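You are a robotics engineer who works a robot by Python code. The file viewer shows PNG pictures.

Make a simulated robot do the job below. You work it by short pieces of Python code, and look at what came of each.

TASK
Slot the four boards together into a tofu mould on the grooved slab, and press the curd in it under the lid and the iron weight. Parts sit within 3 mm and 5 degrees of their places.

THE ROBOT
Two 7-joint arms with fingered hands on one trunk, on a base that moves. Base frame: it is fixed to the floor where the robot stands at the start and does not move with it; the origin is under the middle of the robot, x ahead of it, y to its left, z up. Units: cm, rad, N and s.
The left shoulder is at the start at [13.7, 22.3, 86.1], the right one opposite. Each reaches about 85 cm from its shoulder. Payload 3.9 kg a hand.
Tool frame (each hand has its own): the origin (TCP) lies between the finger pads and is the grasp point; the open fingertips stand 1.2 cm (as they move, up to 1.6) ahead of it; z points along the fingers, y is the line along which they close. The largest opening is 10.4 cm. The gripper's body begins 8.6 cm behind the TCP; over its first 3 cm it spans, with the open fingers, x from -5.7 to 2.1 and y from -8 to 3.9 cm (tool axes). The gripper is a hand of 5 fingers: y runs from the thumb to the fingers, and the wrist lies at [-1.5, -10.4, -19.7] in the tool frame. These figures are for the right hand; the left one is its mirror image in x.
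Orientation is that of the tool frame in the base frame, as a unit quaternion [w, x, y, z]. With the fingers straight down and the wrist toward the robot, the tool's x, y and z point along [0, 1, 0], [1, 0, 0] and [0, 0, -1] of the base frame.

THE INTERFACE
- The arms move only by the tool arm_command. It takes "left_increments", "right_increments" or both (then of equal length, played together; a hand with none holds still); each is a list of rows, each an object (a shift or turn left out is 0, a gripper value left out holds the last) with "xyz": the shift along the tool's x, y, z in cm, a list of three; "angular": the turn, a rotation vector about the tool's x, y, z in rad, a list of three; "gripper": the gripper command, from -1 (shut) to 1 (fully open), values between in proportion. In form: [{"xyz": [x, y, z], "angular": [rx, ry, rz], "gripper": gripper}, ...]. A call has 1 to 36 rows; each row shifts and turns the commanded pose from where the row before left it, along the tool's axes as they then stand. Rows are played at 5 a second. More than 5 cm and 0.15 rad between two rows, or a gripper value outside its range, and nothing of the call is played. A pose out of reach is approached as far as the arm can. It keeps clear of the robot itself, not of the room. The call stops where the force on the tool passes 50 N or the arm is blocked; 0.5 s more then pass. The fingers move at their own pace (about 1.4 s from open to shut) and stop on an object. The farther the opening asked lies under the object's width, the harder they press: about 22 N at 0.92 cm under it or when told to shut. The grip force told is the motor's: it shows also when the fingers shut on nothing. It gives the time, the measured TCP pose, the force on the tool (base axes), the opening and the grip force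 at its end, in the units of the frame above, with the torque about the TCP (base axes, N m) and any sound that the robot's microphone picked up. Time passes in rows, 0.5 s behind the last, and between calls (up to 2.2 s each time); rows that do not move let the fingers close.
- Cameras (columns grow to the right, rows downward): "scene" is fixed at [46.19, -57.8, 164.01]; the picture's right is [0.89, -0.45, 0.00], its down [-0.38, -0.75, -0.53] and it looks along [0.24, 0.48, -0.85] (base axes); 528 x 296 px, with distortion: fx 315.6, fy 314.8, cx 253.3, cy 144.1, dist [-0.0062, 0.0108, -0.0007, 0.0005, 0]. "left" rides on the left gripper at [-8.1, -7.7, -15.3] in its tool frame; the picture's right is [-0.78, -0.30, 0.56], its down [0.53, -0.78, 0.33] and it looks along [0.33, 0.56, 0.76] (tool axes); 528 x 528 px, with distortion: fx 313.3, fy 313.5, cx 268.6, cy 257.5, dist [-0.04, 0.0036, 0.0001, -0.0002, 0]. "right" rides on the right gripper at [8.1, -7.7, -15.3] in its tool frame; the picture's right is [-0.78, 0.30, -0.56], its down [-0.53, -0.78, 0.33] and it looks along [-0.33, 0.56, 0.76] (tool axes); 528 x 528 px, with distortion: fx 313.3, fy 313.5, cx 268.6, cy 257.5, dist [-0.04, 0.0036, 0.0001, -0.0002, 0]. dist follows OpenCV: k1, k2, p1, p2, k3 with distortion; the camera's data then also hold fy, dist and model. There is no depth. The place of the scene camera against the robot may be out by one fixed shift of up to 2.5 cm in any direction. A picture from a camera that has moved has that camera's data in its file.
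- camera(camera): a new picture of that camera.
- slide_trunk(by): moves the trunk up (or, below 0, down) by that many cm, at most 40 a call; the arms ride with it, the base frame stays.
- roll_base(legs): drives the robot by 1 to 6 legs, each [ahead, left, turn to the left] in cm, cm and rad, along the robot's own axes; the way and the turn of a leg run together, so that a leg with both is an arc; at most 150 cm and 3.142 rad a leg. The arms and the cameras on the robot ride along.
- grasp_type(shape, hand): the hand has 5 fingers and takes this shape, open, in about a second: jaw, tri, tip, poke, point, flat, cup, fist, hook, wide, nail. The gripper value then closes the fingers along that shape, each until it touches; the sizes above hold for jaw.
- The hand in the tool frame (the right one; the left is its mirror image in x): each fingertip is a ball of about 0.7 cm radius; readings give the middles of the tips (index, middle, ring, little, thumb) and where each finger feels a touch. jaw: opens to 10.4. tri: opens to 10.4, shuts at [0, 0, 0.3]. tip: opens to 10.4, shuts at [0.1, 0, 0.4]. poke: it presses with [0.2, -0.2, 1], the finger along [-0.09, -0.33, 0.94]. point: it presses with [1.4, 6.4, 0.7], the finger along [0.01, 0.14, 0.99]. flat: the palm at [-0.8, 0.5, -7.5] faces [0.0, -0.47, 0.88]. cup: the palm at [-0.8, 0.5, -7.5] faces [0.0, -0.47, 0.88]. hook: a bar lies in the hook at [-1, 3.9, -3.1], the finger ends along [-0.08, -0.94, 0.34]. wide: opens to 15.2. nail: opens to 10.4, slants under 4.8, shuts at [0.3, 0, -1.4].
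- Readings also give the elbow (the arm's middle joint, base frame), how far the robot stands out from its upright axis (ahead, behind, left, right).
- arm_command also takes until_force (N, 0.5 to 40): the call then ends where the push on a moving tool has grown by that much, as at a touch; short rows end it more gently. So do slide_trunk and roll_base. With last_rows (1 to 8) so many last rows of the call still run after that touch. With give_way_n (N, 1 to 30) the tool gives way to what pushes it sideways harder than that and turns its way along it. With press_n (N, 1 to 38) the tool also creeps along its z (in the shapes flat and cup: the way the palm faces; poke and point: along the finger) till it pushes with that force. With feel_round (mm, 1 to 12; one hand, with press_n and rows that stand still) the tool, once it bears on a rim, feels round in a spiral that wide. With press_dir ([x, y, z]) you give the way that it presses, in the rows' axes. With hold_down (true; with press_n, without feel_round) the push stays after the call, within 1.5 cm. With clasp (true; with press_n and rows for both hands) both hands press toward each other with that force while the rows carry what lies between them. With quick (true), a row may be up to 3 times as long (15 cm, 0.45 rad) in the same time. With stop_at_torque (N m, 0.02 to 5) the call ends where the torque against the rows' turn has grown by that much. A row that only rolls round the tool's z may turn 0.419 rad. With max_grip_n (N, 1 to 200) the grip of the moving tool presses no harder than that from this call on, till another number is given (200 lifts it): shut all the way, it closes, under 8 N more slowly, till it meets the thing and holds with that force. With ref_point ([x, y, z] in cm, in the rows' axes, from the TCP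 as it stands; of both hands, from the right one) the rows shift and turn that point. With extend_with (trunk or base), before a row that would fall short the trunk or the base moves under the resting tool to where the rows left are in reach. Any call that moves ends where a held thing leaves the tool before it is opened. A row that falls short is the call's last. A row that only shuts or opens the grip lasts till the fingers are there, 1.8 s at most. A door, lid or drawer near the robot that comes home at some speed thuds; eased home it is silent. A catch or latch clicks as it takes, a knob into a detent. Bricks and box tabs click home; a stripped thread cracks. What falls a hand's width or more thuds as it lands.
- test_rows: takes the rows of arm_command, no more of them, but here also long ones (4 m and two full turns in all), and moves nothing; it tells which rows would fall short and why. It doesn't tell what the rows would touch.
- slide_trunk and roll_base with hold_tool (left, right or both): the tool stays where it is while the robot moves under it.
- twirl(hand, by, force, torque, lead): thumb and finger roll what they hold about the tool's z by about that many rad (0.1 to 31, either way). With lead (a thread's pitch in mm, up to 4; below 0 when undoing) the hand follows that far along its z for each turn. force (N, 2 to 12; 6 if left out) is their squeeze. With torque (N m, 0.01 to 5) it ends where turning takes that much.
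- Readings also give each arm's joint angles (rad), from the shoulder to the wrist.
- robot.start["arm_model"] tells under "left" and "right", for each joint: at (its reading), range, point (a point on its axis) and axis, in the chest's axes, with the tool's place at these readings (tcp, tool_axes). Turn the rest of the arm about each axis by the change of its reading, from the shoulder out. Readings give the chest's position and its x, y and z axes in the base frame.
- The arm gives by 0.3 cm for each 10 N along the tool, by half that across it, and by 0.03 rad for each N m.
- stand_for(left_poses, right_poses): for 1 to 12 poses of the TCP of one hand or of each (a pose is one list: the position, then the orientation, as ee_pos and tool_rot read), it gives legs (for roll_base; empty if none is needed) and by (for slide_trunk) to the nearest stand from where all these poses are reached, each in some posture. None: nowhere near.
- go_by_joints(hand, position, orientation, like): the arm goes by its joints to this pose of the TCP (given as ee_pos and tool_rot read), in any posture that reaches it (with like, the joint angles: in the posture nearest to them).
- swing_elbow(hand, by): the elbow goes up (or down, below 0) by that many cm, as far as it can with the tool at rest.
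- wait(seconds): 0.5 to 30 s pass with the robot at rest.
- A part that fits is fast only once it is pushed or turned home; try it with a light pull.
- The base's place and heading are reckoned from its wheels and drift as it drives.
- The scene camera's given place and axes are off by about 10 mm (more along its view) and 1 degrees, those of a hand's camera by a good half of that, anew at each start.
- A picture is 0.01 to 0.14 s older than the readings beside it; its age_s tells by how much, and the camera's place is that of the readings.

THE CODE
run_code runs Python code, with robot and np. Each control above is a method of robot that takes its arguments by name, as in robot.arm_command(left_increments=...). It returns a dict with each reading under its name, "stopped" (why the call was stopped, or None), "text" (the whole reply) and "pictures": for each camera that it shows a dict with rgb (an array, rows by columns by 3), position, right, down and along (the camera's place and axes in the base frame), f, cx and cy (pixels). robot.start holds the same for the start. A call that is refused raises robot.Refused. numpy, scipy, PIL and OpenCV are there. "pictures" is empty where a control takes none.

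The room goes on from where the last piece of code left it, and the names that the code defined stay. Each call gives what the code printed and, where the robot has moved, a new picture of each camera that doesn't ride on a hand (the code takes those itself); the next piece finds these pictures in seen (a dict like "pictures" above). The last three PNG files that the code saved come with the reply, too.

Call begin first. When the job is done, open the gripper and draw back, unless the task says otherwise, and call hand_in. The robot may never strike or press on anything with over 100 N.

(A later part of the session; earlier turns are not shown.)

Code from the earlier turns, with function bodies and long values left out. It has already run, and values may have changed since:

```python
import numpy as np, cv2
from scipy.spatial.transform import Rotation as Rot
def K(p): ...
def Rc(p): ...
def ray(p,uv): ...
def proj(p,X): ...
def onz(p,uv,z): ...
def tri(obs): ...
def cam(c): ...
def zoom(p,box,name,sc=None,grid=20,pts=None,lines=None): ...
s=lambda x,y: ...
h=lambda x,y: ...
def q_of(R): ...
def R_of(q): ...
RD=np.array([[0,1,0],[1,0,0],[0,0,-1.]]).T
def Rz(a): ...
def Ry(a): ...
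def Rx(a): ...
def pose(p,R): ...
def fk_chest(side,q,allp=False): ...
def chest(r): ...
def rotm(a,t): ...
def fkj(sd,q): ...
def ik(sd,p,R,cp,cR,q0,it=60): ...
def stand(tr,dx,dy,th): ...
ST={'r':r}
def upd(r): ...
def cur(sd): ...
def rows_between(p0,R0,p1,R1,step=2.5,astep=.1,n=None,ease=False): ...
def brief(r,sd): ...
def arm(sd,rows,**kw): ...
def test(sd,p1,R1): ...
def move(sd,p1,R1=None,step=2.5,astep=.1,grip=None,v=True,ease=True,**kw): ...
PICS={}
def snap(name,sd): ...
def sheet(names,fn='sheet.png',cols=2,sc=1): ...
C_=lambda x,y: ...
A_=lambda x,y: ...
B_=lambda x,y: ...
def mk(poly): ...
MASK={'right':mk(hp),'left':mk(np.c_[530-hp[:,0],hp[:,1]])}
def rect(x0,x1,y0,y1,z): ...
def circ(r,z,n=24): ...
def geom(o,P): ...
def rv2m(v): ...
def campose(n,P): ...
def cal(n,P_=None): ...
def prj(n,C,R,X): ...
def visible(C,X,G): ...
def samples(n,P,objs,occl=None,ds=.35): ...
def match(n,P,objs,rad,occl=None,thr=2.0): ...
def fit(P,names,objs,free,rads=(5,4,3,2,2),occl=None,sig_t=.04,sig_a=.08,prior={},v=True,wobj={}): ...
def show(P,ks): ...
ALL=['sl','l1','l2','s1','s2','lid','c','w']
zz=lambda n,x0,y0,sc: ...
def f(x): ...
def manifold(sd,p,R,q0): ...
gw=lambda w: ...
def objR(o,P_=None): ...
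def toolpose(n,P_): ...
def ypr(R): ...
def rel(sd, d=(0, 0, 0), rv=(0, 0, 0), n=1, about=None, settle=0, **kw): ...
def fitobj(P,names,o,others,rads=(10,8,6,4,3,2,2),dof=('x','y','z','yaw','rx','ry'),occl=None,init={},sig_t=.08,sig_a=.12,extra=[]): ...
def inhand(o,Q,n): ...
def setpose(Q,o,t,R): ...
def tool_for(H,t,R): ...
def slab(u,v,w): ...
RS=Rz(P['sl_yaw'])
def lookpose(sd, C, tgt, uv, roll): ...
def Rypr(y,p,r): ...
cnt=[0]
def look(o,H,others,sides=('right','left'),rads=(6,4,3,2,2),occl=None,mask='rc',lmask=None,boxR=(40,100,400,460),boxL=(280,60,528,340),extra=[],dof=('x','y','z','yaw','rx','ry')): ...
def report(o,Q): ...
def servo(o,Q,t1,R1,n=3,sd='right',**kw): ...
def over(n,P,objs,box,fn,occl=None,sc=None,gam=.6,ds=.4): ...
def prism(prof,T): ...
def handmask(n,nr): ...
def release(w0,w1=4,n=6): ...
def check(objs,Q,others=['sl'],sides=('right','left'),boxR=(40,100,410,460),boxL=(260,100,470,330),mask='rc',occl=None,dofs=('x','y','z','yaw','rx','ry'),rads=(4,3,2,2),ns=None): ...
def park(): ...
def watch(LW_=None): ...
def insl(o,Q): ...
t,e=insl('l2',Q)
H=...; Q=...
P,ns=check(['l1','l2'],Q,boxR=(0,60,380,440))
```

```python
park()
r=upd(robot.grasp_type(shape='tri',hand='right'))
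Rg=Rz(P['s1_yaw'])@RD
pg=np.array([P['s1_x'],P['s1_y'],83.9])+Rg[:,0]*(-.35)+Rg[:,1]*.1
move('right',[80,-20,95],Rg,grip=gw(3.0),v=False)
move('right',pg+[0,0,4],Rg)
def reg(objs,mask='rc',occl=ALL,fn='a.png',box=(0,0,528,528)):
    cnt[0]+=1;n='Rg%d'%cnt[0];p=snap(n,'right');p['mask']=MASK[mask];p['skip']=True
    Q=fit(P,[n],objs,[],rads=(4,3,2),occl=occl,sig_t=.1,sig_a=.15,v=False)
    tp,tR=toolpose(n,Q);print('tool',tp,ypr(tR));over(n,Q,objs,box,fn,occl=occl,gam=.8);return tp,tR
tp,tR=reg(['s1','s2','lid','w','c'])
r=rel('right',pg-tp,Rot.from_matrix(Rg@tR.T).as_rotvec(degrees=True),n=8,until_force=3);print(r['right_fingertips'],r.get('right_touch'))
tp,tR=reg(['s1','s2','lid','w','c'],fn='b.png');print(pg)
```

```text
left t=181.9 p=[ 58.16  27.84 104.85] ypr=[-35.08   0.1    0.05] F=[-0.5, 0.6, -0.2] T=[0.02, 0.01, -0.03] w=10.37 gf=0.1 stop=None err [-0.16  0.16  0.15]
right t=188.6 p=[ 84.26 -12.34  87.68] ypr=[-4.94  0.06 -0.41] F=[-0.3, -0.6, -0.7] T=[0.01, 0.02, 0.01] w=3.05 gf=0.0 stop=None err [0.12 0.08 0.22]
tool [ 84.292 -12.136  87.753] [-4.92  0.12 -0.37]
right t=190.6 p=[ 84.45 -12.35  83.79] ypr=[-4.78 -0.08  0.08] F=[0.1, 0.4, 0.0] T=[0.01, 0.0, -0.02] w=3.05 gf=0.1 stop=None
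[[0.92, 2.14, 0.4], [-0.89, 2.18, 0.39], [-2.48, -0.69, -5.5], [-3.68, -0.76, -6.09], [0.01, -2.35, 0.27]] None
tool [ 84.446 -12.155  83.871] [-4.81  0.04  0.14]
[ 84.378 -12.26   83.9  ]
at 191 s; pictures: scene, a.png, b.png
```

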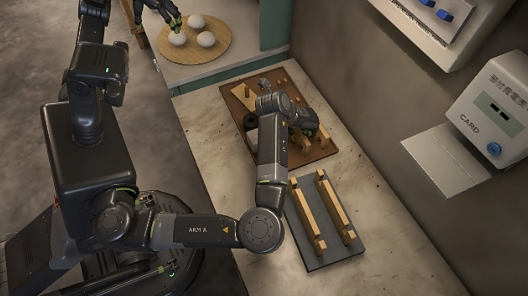

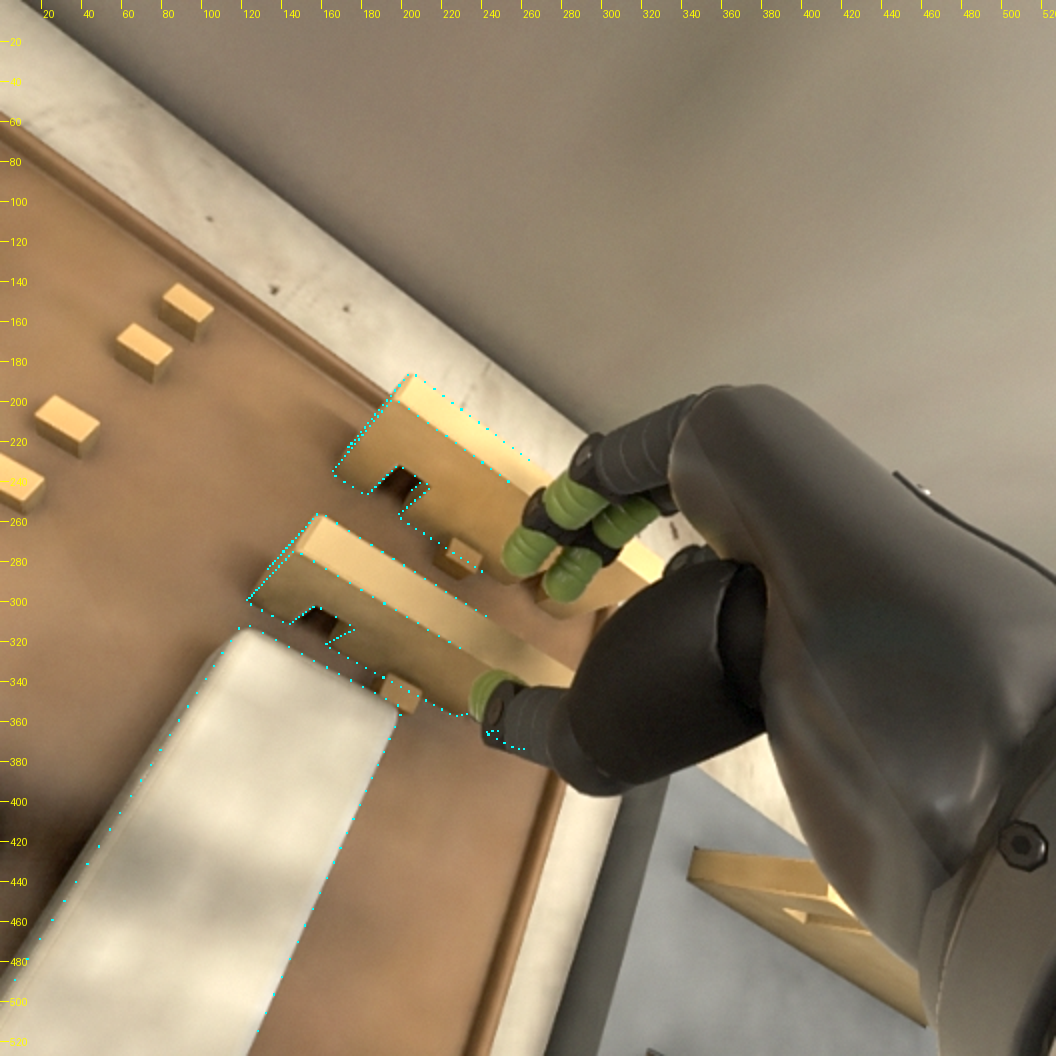

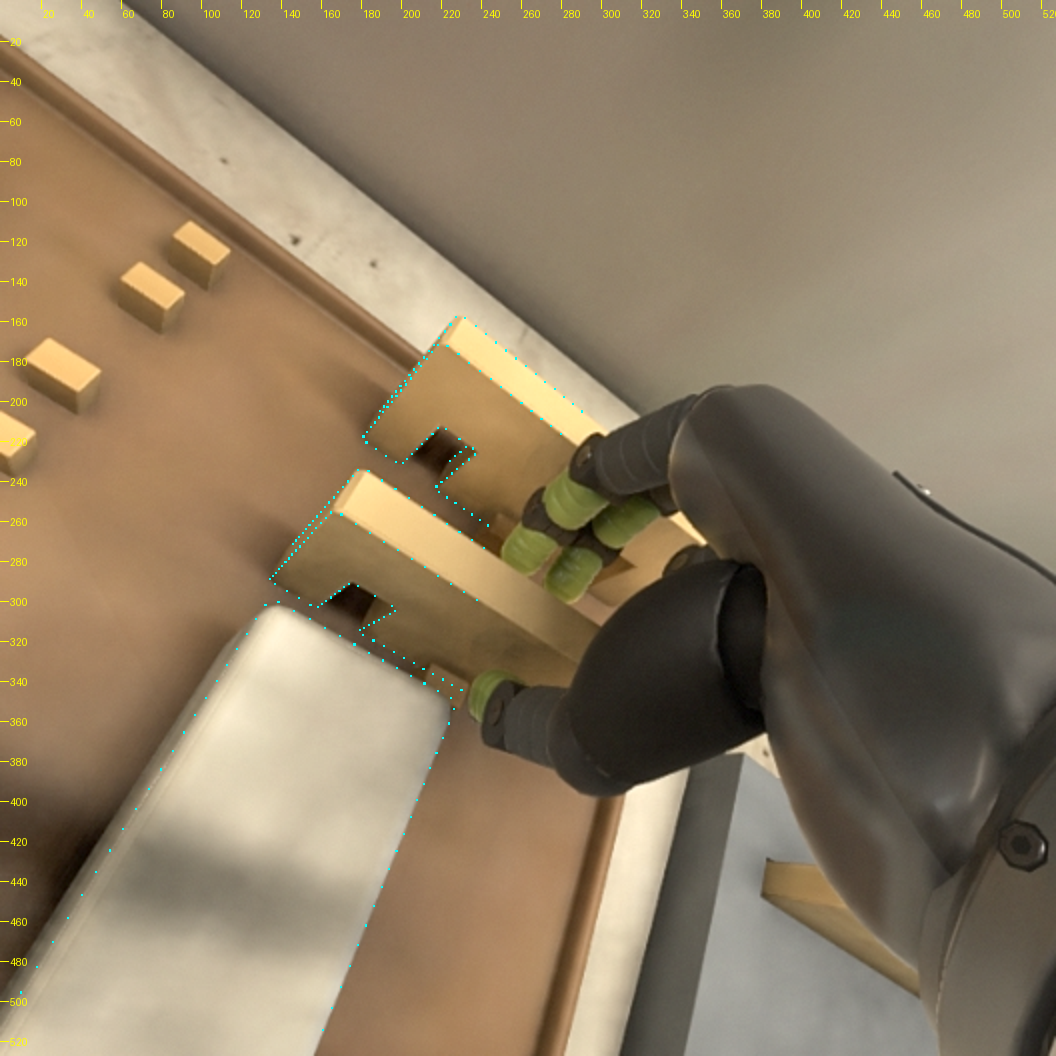

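```python
r=arm('right',[{'gripper':-1}],max_grip_n=12);r=arm('right',[{},{}]);print(brief(r,'right'),r['right_fingertips'],r.get('right_touch'))
r=rel('right',[0,0,2.4],n=6,settle=2);print(r['right_fingertips'],r.get('right_touch'),r.get('right_mean force'))
_,_,R_,t_=geom('s1',P);H=(tR.T@(t_-tp),tR.T@R_)
Q,ns,H=look('s1',H,['s2','c'],sides=('right',),rads=(10,8,6,4,3,2,2),occl=ALL);print(H)
```

```text
right t=192.7 p=[ 84.45 -12.36  83.79] ypr=[-4.94 -0.08  0.08] F=[0.6, -0.5, -0.7] T=[0.01, 0.0, -0.02] w=0.98 gf=12.1 stop=None [[0.8, 1.18, 0.39], [-0.93, 1.11, 0.39], [-2.51, -0.73, -6.43], [-3.63, -0.85, -6.85], [-0.05, -1.31, 0.27]] [[0.81, 0.58, 0.4], [-0.88, 0.62, 0.38], None, None, [-0.09, -0.84, 0.3]]
right t=194.5 p=[ 84.54 -12.33  86.38] ypr=[-4.94  0.    0.  ] F=[0.2, -0.2, -0.1] T=[0.02, -0.05, 0.02] w=0.98 gf=12.4 stop=None
[[0.8, 1.18, 0.39], [-0.93, 1.11, 0.39], [-2.42, -0.39, -6.56], [-3.69, -0.46, -7.04], [-0.05, -1.31, 0.27]] [[0.84, 0.6, 0.45], [-0.94, 0.61, 0.36], None, None, [0.01, -0.87, 0.34]] [-0.39, -0.48, -0.58]
s1_x=84.27±0.06 s1_y=-12.00±0.04 s1_dz=2.39±0.16 s1_yaw=-5.17±0.40 s1_rx=0.14±0.43 s1_ry=2.80±0.39
s1 in slab frame [ 4.86  25.671  0.056] ypr [4.22 2.8  0.14]
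(array([ 0.237, -0.196,  5.33 ]), array([[-0.005,  1.   ,  0.   ],
       [ 0.999,  0.005,  0.047],
       [ 0.047,  0.001, -0.999]]))
at 194 s; pictures: scene, a.png
```

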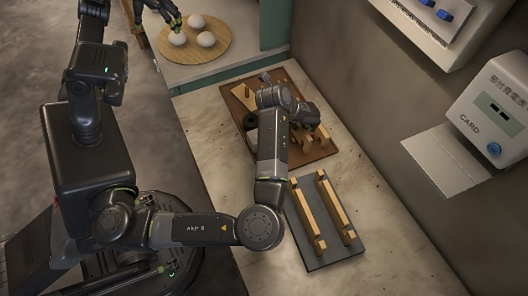

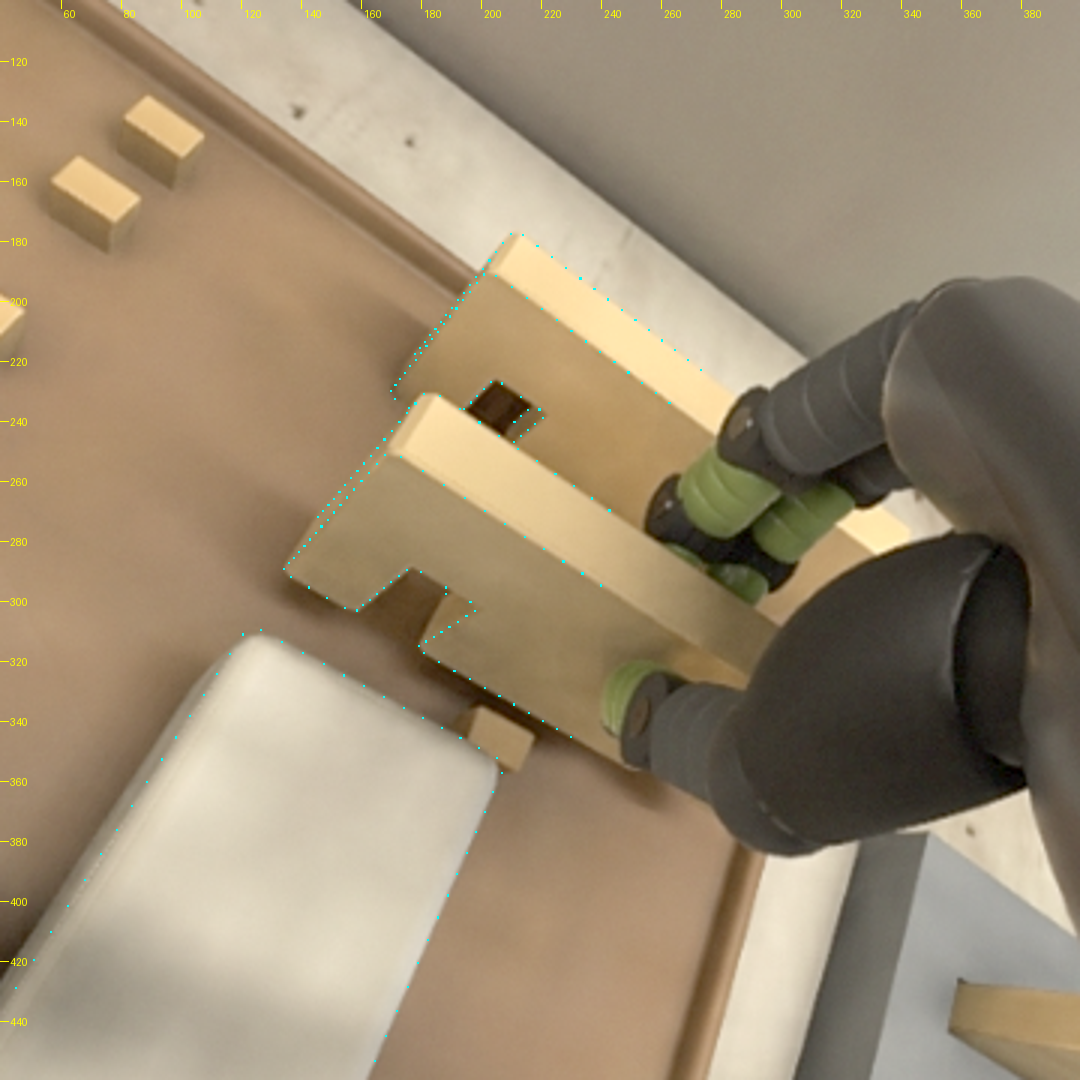

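```python
tp,tR=cur('right')
move('right',[tp[0],tp[1],95.5],tR,step=1.5,v=False)
def mould(P):
    a,_=insl('l1',P);b,_=insl('l2',P);yaw=(insl('l1',P)[1][0]+insl('l2',P)[1][0])/2
    return (a+b)/2,yaw
mc,myaw=mould(P);print(mc,myaw)
def spos(sgn,h): # short board place
    v=sgn*P['l_s']/2;return slab(mc[0]-v*np.radians(myaw),mc[1]+v,h)
RSS=RS@Rz(90)
p1,R1=tool_for(H,spos(-1,9),RSS);print(p1,ypr(R1))
pm=np.array([75,-28,95.5]);Rm=Rz(45)@RD
print(test('right',pm,Rm))
move('right',pm,Rm,step=2.5)
print(test('right',p1,R1))
r=move('right',p1,R1,step=2);print(r['right_joint angles'],r['right_elbow'],r.get('right_touch'))
LW=(np.array([76,-15,96.]),Rypr(-70,-26,-5))
watch()
Q,ns,H=look('s1',H,['sl','l1','l2'],boxL=(260,60,470,330),boxR=(70,130,410,470),rads=(8,6,4,3,2,2));print(H)
```

```text
[ 0.012  0.051 -0.718] 0.3051910993811415
[ 74.399 -43.691  95.244] [80.91 -2.7   0.03]
every row is in reach
right fingertips at the last pose, as now bent (base frame): [[75.3, -26.6, 95.1], [76.5, -27.8, 95.1], [76.5, -30.0, 102.1], [77.3, -30.9, 102.6], [74.1, -28.9, 95.2]]
right t=200.4 p=[ 75.06 -27.82  95.5 ] ypr=[44.72 -0.38  0.28] F=[-0.5, 0.3, -0.3] T=[0.01, 0.02, 0.04] w=0.91 gf=12.2 stop=None err [-0.06 -0.18  0.  ]
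every row is in reach
right fingertips at the last pose, as now bent (base frame): [[73.7, -42.7, 95.0], [75.6, -43.0, 95.0], [76.8, -44.9, 101.9], [78.0, -45.2, 102.4], [74.2, -45.2, 95.0]]
right t=203.6 p=[ 74.3  -43.76  95.46] ypr=[80.83 -2.43 -0.15] F=[1.3, 0.3, -0.8] T=[-0.02, 0.01, 0.01] w=0.91 gf=12.2 stop=None err [ 0.1   0.07 -0.22]
[2.293, 0.946, -1.368, 0.703, 2.086, -2.016, -1.335] [48.13, -45.72, 101.33] [[0.9, 0.57, 0.39], [-1.06, 0.56, 0.36], None, None, [-0.02, -0.8, 0.31]]
left t=212.0 p=[ 75.97 -15.22  96.26] ypr=[-70.07 -26.19  -4.8 ] F=[0.2, -0.4, 3.8] T=[0.17, 0.02, 0.02] w=10.37 gf=0.0 stop=None err [ 0.03  0.22 -0.26]
s1_x=74.32±0.05 s1_y=-44.00±0.16 s1_dz=11.76±0.06 s1_yaw=81.25±0.62 s1_rx=-0.49±0.26 s1_ry=-0.24±0.83
s1 in slab frame [ 0.261 -7.524  9.433] ypr [90.64 -0.24 -0.49]
(array([ 0.136, -0.428,  5.52 ]), array([[ 0.007,  1.   ,  0.   ],
       [ 0.999, -0.007,  0.043],
       [ 0.043,  0.   , -0.999]]))
at 212 s; pictures: scene, a.png, b.png
```

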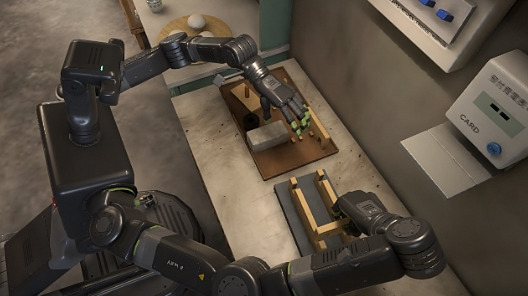

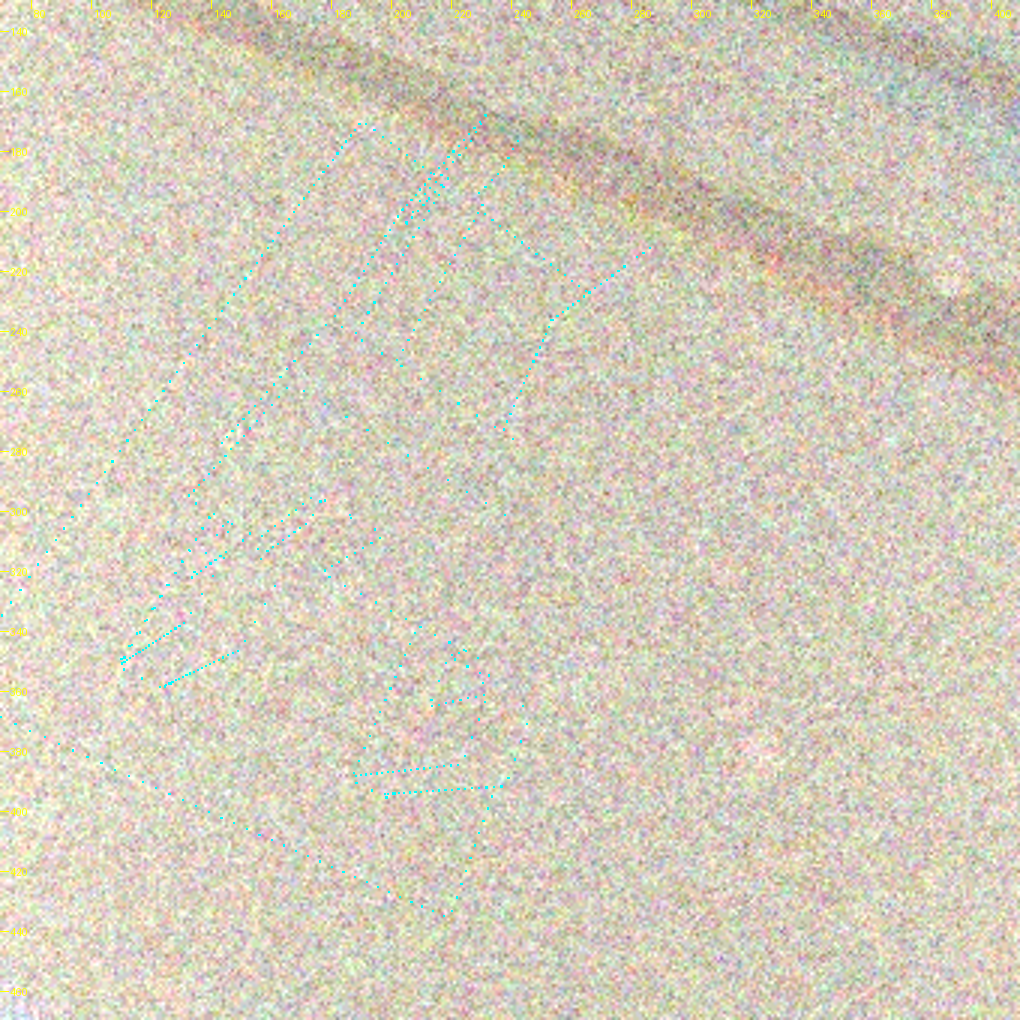

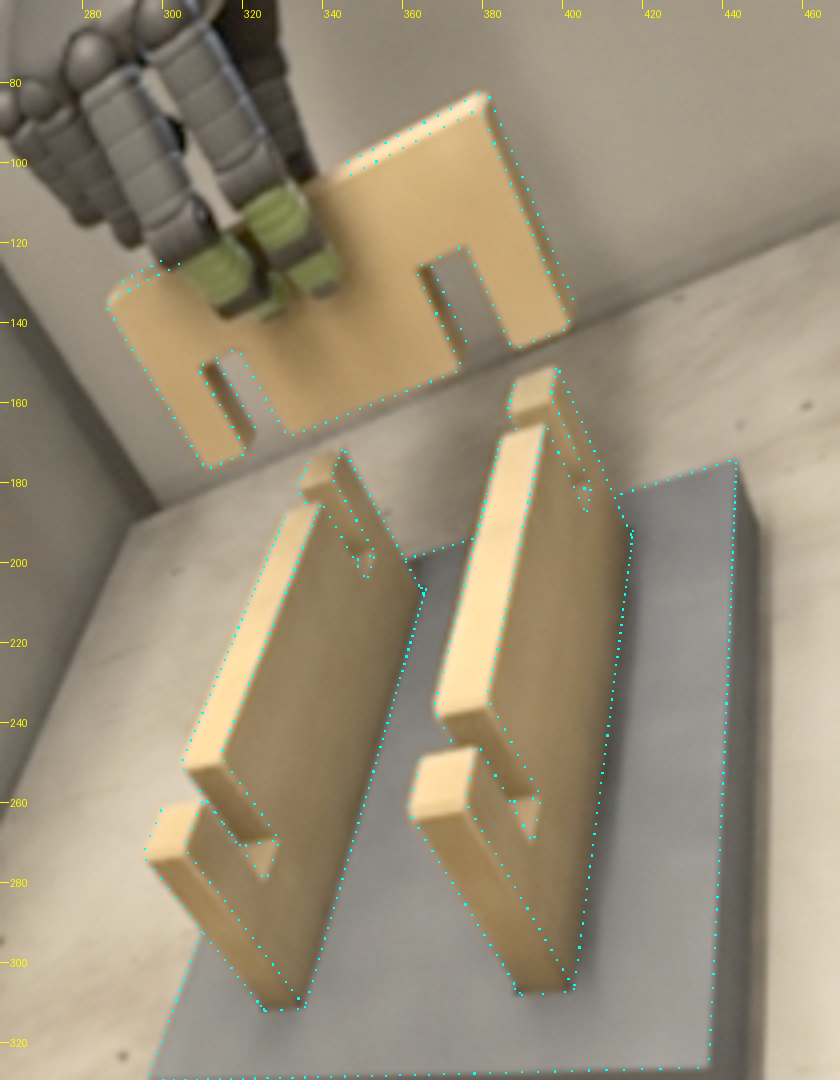

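```python
r=upd(robot.wait(seconds=1));print(r['text'])
cp,cR=chest(r)
for sd in('left','right'):
    x,R,J,Pp=fkj(sd,np.array(r[sd+'_joint angles']));print(sd,(Pp@cR.T+cp).round(1))
print(PICS[ns[0]]['position'],PICS[ns[1]]['position'])
zoom(cam('scene'),(60,0,460,296),'a.png',3)
zoom(PICS[ns[1]],(0,0,528,528),'b.png',2)
```

```text
time: 213.0
left_ee_pos: [75.99, -15.21, 96.24]
left_tool_rot: [0.23, 0.96, 0.16, 0.0]
left_force: [0.6, 0.9, 3.8]
left_mean force: [0.33, 0.3, 0.01]
left_ft_torque: [0.17, -0.01, 0.01]
left_grip_width: 10.37
left_grip_force: 0.0
left_shape: jaw
left_fingertips: [[-0.7, 5.81, 0.34], [1.13, 5.92, 0.33], [2.71, 5.92, 0.07], [4.29, 5.74, -1.91], [0.01, -5.86, 0.22]]
left_joint angles: [1.929, 0.155, -1.075, 1.408, 1.559, -0.958, 0.021]
left_elbow: [61.69, 27.8, 95.18]
right_ee_pos: [74.45, -43.79, 95.84]
right_tool_rot: [0.005, 0.08, 0.997, 0.023]
right_force: [0.2, -0.1, 1.5]
right_mean force: [-0.13, -0.02, -0.71]
right_ft_torque: [-0.08, -0.02, -0.02]
right_grip_width: 0.92
right_grip_force: 11.8
right_shape: tri
right_fingertips: [[0.82, 1.04, 0.44], [-0.92, 1.03, 0.39], [-2.42, -0.39, -6.56], [-3.69, -0.46, -7.04], [0.03, -1.45, 0.31]]
right_touch: [[0.92, 0.46, 0.27], [-0.94, 0.61, 0.2], -, -, [-0.06, -0.94, 0.28]]
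right_joint angles: [2.264, 0.948, -1.323, 0.712, 2.061, -2.018, -1.328]
right_elbow: [48.38, -45.42, 101.2]
trunk travel left (down, up): [-7.5, 31.7]
robot x, y, heading: [18.49, 1.91, 0.005]
stands out: [64.0, 44.9, 32.9, 62.9]
chest position: [25.61, 1.88, 94.93]
chest axes: [[0.9415, 0.0001, -0.3369], [0.0008, 1.0, 0.0025], [0.3369, -0.0026, 0.9415]]
left [[ 29.1  17.3  93.7]
 [ 29.1  24.3  93.7]
 [ 38.8  25.8  93.9]
 [ 61.7  27.6  95.2]
 [ 66.4  20.1  99.7]
 [ 72.3   3.  109.4]
 [ 73.6  -1.8 106.9]]
right [[ 29.1 -13.4  93.6]
 [ 29.1 -20.3  93.6]
 [ 34.5 -28.3  95.6]
 [ 48.3 -45.8 101.2]
 [ 56.2 -50.1 105.3]
 [ 73.5 -55.2 115.2]
 [ 74.1 -51.7 111. ]]
[ 64.95 -50.76 110.74] [ 64.93  -4.28 107.08]
at 213 s; pictures: scene, a.png, b.png
```

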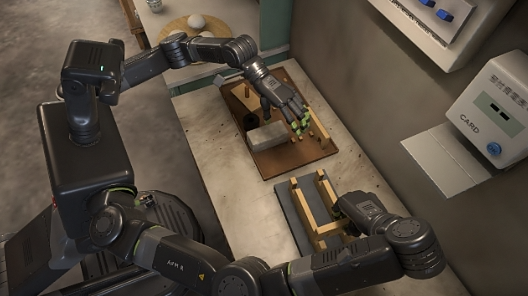

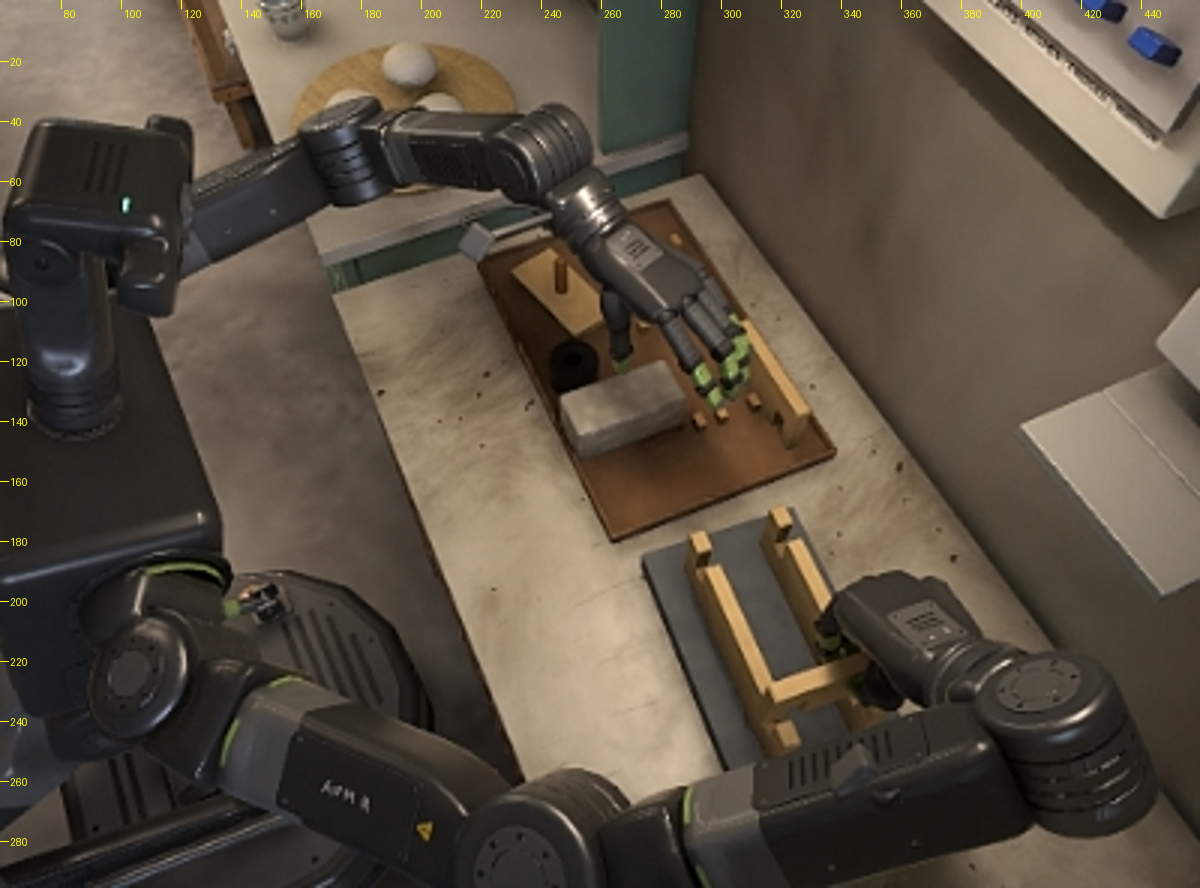

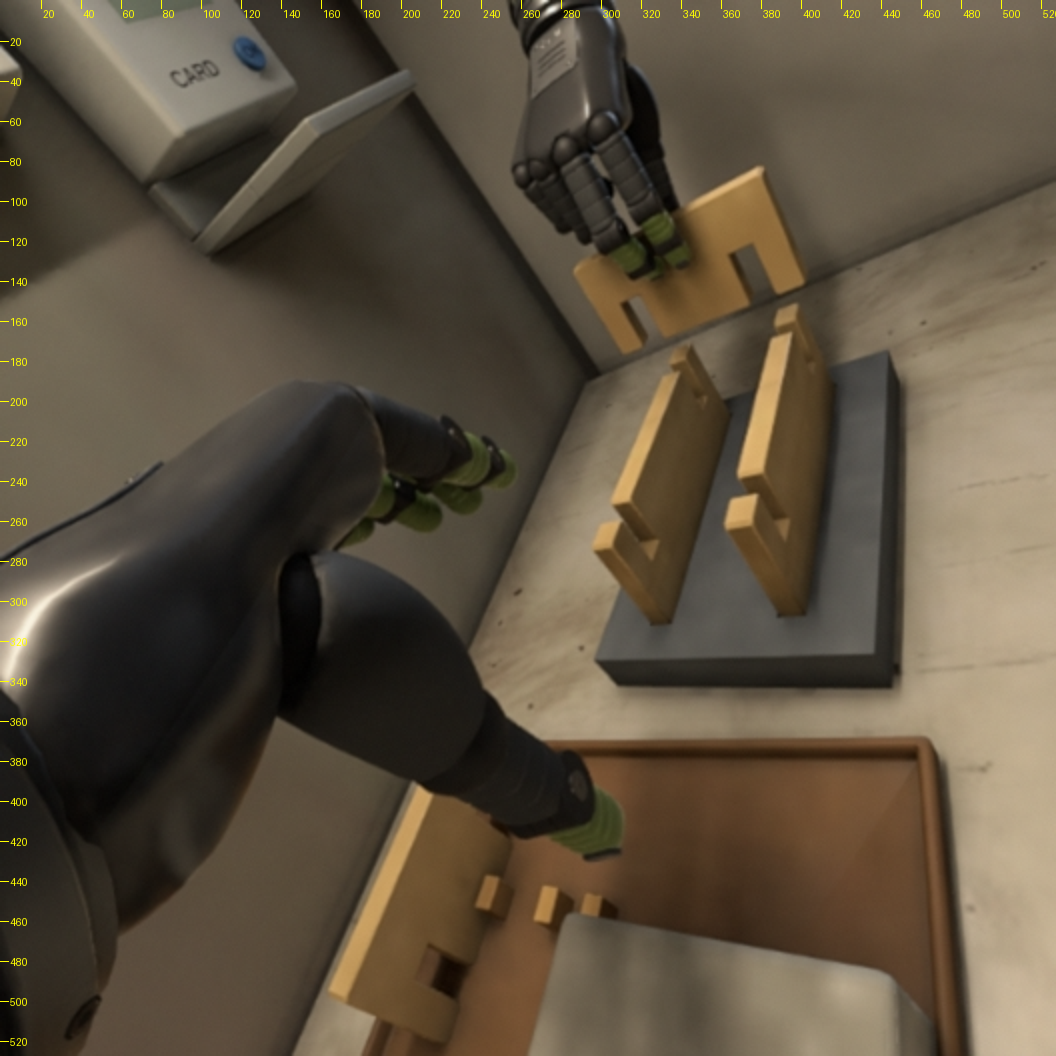

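```python
r=upd(robot.swing_elbow(hand='right',by=6));print(brief(r,'right'),r['right_joint angles'],r['right_elbow'],r['chest position'])
r=upd(robot.wait(seconds=1));print(brief(r,'right'),brief(r,'left'))
H=(np.array([0.237,-0.196,5.33]),H[1])
Q,ns,H=look('s1',H,['sl','l1','l2'],boxL=(260,60,470,330),boxR=(70,130,410,470),rads=(8,6,4,3,2,2));print(H)
```

```text
right t=214.9 p=[ 74.36 -43.95  95.52] ypr=[80.83 -2.43 -0.15] F=[-0.3, 0.2, 0.4] T=[0.0, -0.01, 0.02] w=0.93 gf=12.2 stop=None [2.697, 0.869, -2.398, 0.705, 2.726, -1.843, -1.538] [46.27, -44.34, 107.2] [25.96, 1.87, 94.05]
right t=215.9 p=[ 74.32 -43.95  95.54] ypr=[80.83 -2.42 -0.04] F=[-0.4, 0.2, -0.4] T=[-0.03, 0.01, 0.01] w=0.93 gf=12.3 stop=None left t=215.9 p=[ 75.86 -15.09  95.82] ypr=[-69.89 -25.71  -4.75] F=[0.3, -1.0, 0.9] T=[0.0, 0.0, -0.01] w=10.37 gf=0.1 stop=None
s1_x=74.29±0.02 s1_y=-43.95±0.03 s1_dz=11.60±0.02 s1_yaw=79.04±0.24 s1_rx=-1.10±0.20 s1_ry=-0.16±0.24
s1 in slab frame [ 0.222 -7.489  9.27 ] ypr [88.43 -0.16 -1.1 ]
(array([ 0.156, -0.2  ,  5.302]), array([[-0.029,  0.999,  0.02 ],
       [ 0.999,  0.028,  0.041],
       [ 0.041,  0.021, -0.999]]))
at 216 s; pictures: scene, a.png, b.png
```

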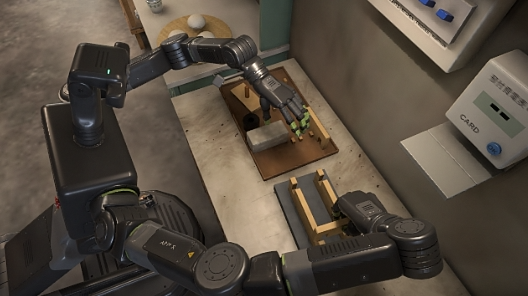

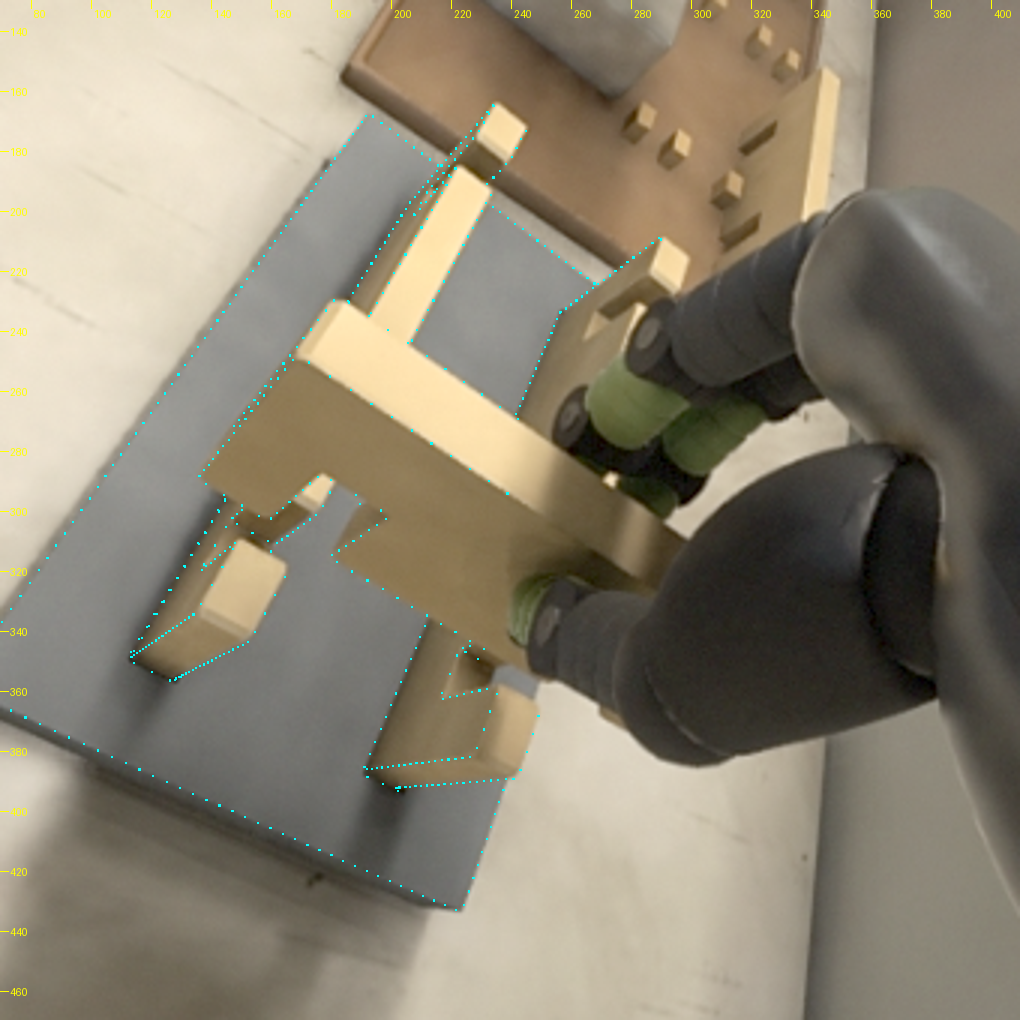

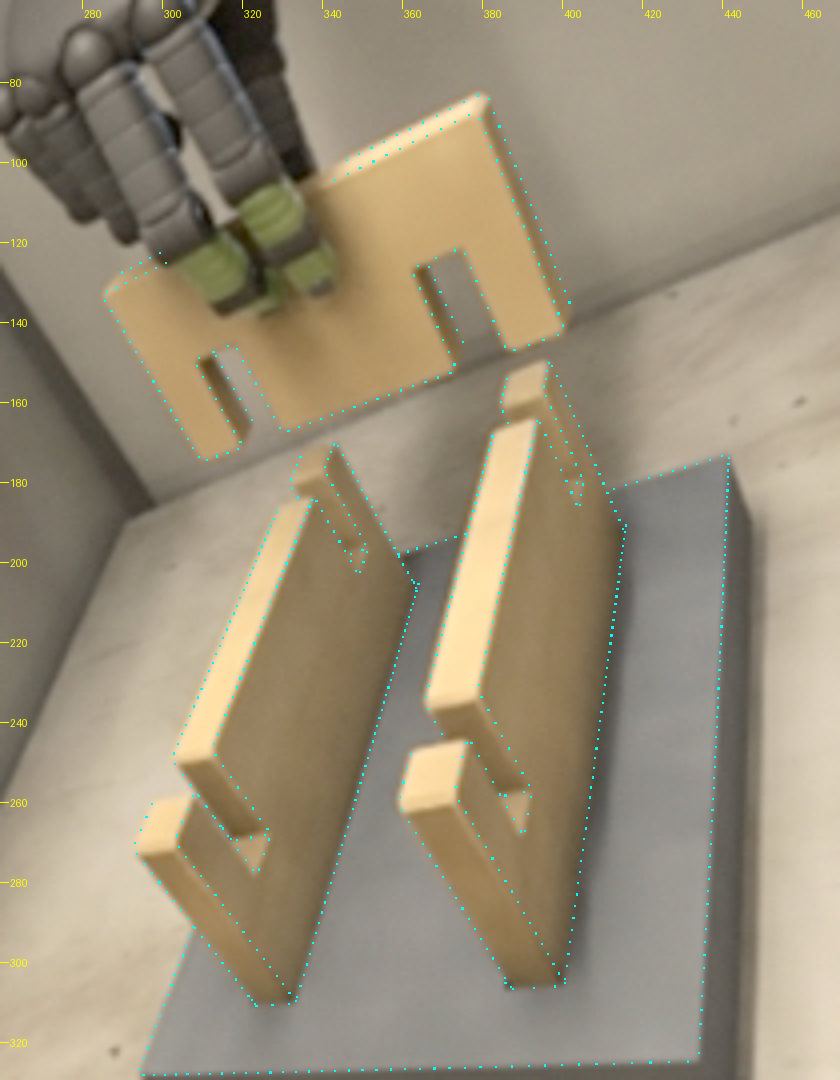

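```python
servo('s1',Q,spos(-1,7.4),RSS,n=4)
BL=(270,90,450,320);BR=(90,180,330,420)
Q,ns,H=look('s1',H,['sl','l1','l2'],boxL=BL,boxR=BR);print(H,ST['r']['right_joint angles'])
print('target',RS.T@(spos(-1,0)-slab(0,0,0)))
```

```text
right t=217.8 p=[ 74.42 -43.45  93.5 ] ypr=[82.52 -2.33  1.19] F=[-0.3, 0.7, -1.2] T=[0.0, 0.01, 0.04] w=0.9 gf=11.7 stop=None
s1_x=74.15±0.02 s1_y=-43.54±0.02 s1_dz=9.59±0.02 s1_yaw=82.25±0.25 s1_rx=0.63±0.20 s1_ry=0.03±0.24
s1 in slab frame [ 0.026 -7.103  7.259] ypr [91.64  0.03  0.63]
(array([ 0.213, -0.235,  5.243]), array([[-0.004,  1.   ,  0.007],
       [ 0.999,  0.004,  0.043],
       [ 0.043,  0.008, -0.999]])) [2.653, 0.897, -2.328, 0.749, 2.677, -1.836, -1.536]
target [ 0.051 -7.156  0.   ]
at 218 s; pictures: scene, a.png, b.png
```

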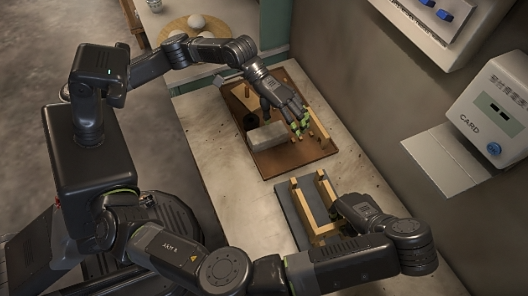

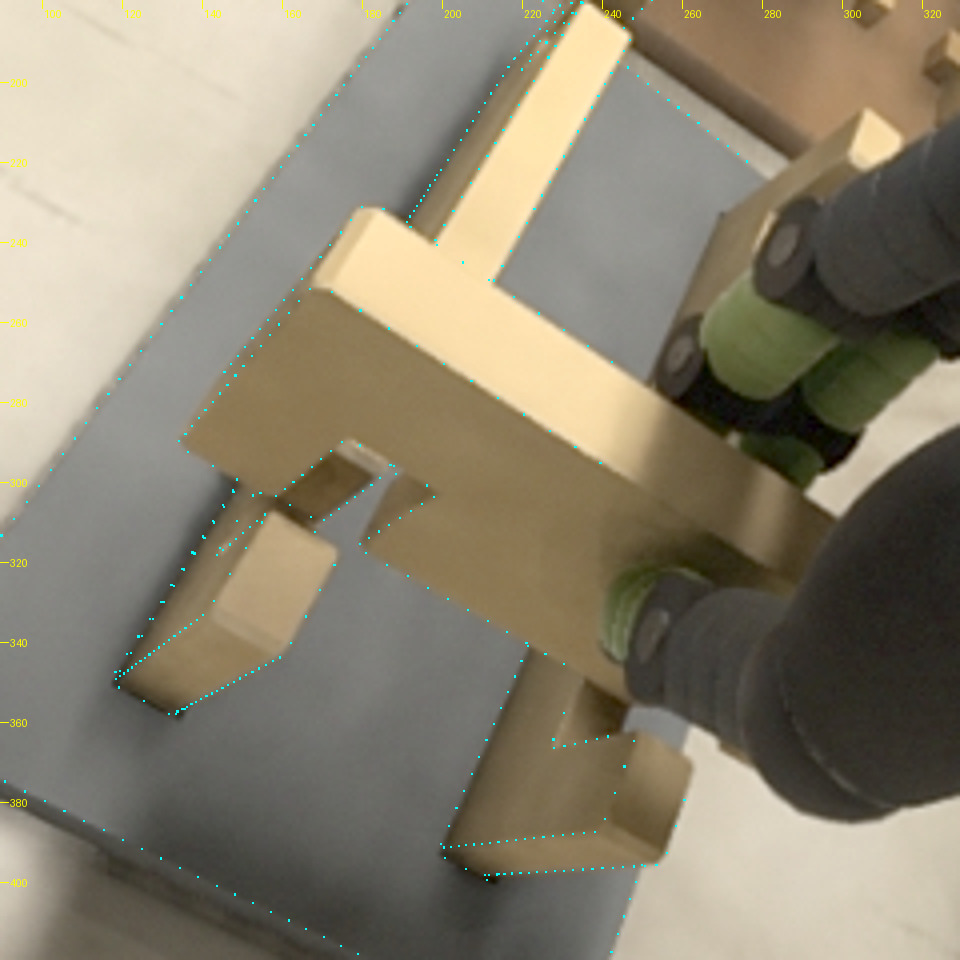

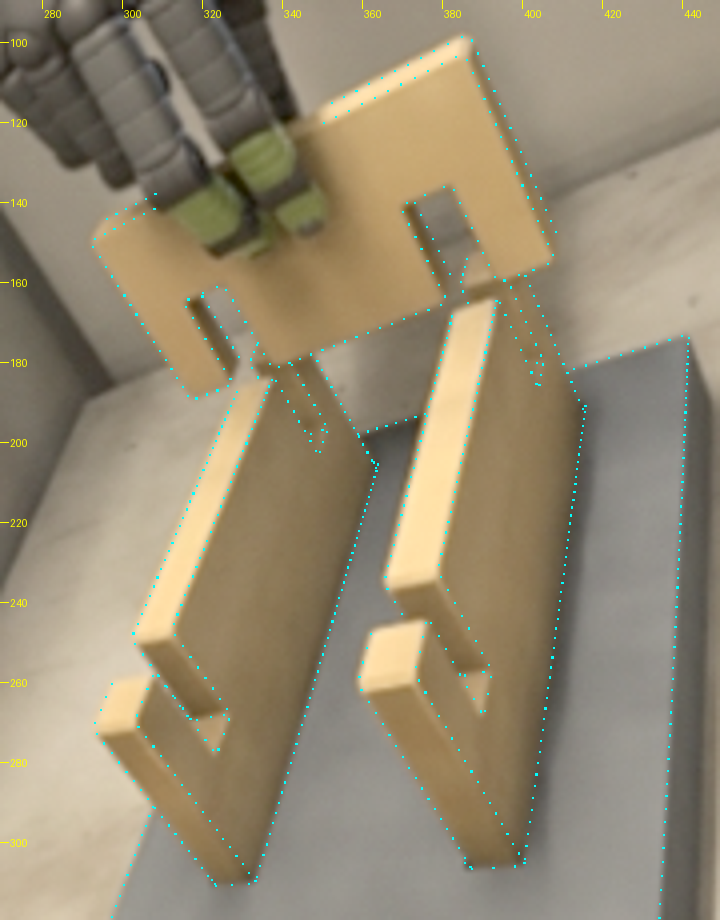

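```python
servo('s1',Q,spos(-1,7.3),RSS@Rz(.6)@Rx(.2),n=1)
r=rel('right',[0,0,-3.3],n=11,until_force=3)
Q,ns,H=look('s1',H,['sl','l1','l2'],boxL=BL,boxR=BR);print(H,ST['r']['right_joint angles'])
```

```text
right t=218.5 p=[ 74.42 -43.47  93.51] ypr=[81.5  -2.24  0.74] F=[0.2, 0.6, 0.4] T=[0.02, -0.02, 0.02] w=0.9 gf=12.1 stop=None
right t=221.1 p=[ 74.2  -43.49  90.27] ypr=[81.5  -2.24  0.74] F=[0.6, -1.4, -0.7] T=[0.0, -0.02, 0.01] w=0.9 gf=12.0 stop=None
s1_x=74.09±0.02 s1_y=-43.60±0.03 s1_dz=6.33±0.03 s1_yaw=81.38±0.28 s1_rx=0.29±0.23 s1_ry=0.39±0.27
s1 in slab frame [-0.026 -7.17   4.003] ypr [90.77  0.39  0.29]
(array([ 0.201, -0.22 ,  5.314]), array([[-0.002,  1.   ,  0.009],
       [ 0.999,  0.002,  0.047],
       [ 0.047,  0.009, -0.999]])) [2.543, 1.012, -2.061, 0.873, 2.485, -1.784, -1.452]
at 221 s; pictures: scene, a.png, b.png
```

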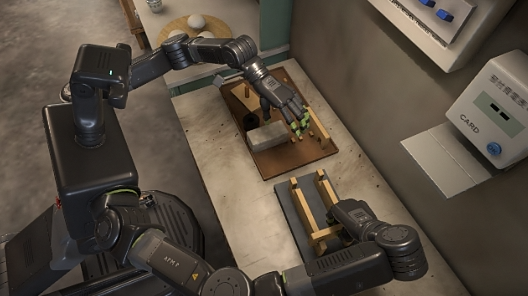

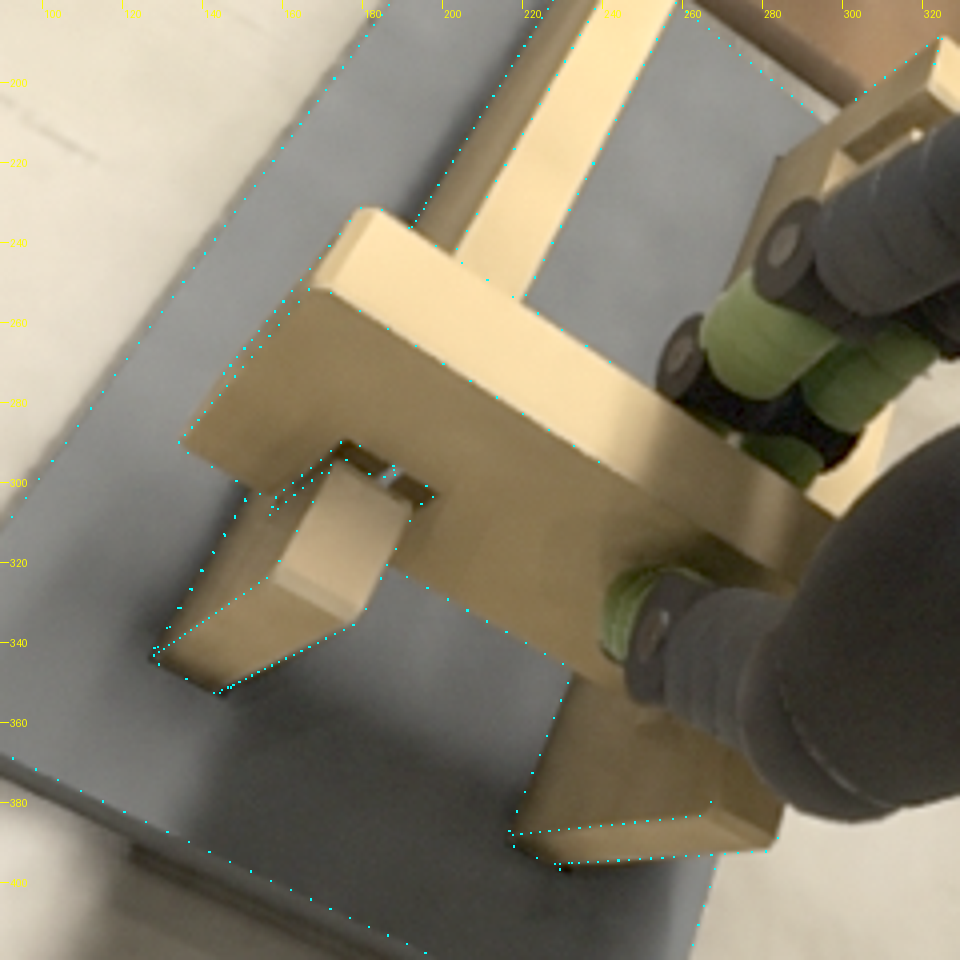

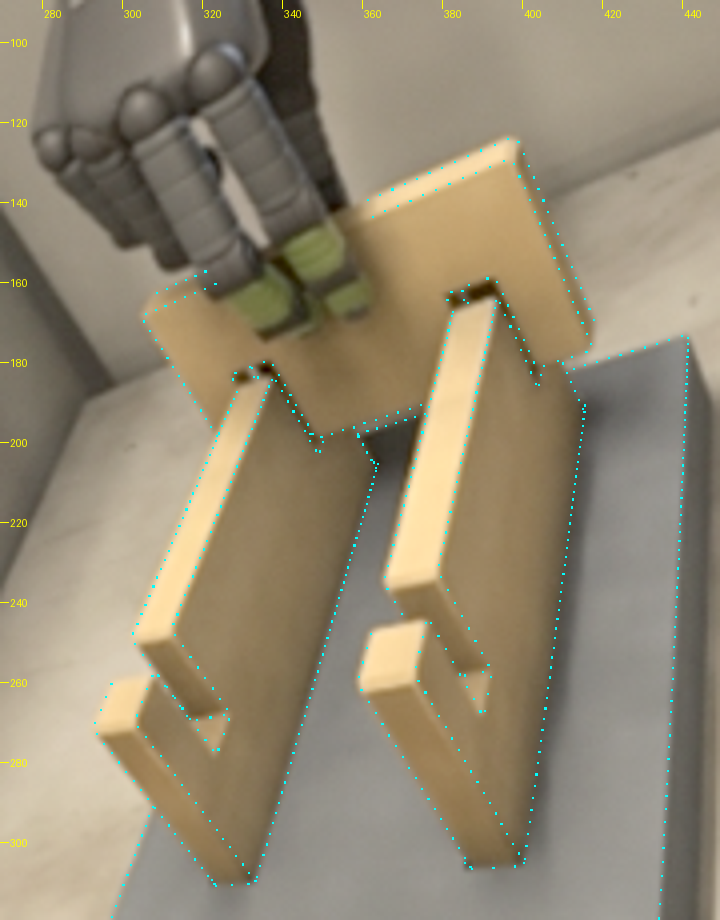

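```python
rel('right',RS@np.array([.08,0,0]),[0,0,-.3])
r=rel('right',[0,0,-4.3],n=22,until_force=4)
r=upd(robot.wait(seconds=.5));print(r['right_mean force'],r.get('right_touch'))
Q,ns,H=look('s1',H,['sl','l1','l2'],boxL=BL,boxR=BR);print(H)
```

```text
right t=221.7 p=[ 74.35 -43.44  90.08] ypr=[81.5  -2.24  0.74] F=[-0.1, -1.4, -0.8] T=[0.01, -0.01, 0.0] w=0.9 gf=12.0 stop=None
right t=226.7 p=[ 74.46 -43.43  86.28] ypr=[81.38 -2.24  0.74] F=[-0.6, 0.2, 0.8] T=[0.02, 0.03, -0.02] w=0.91 gf=12.1 stop=stopped in row 22 (right hand): the force on the tool changed by as much as was asked; the commanded pose now lies on the row's line, as far along as the tool got
[0.24, 0.18, -0.06] [[0.93, 0.59, 0.43], [-0.86, 0.64, 0.36], None, None, [-0.02, -0.79, 0.34]]
s1_x=74.16±0.02 s1_y=-43.63±0.03 s1_dz=2.42±0.03 s1_yaw=81.10±0.34 s1_rx=0.22±0.28 s1_ry=0.15±0.29
s1 in slab frame [ 0.048 -7.191  0.092] ypr [90.48  0.15  0.22]
(array([ 0.186, -0.201,  5.314]), array([[-0.006,  1.   ,  0.01 ],
       [ 0.999,  0.005,  0.043],
       [ 0.043,  0.011, -0.999]]))
at 227 s; pictures: scene, a.png, b.png
```

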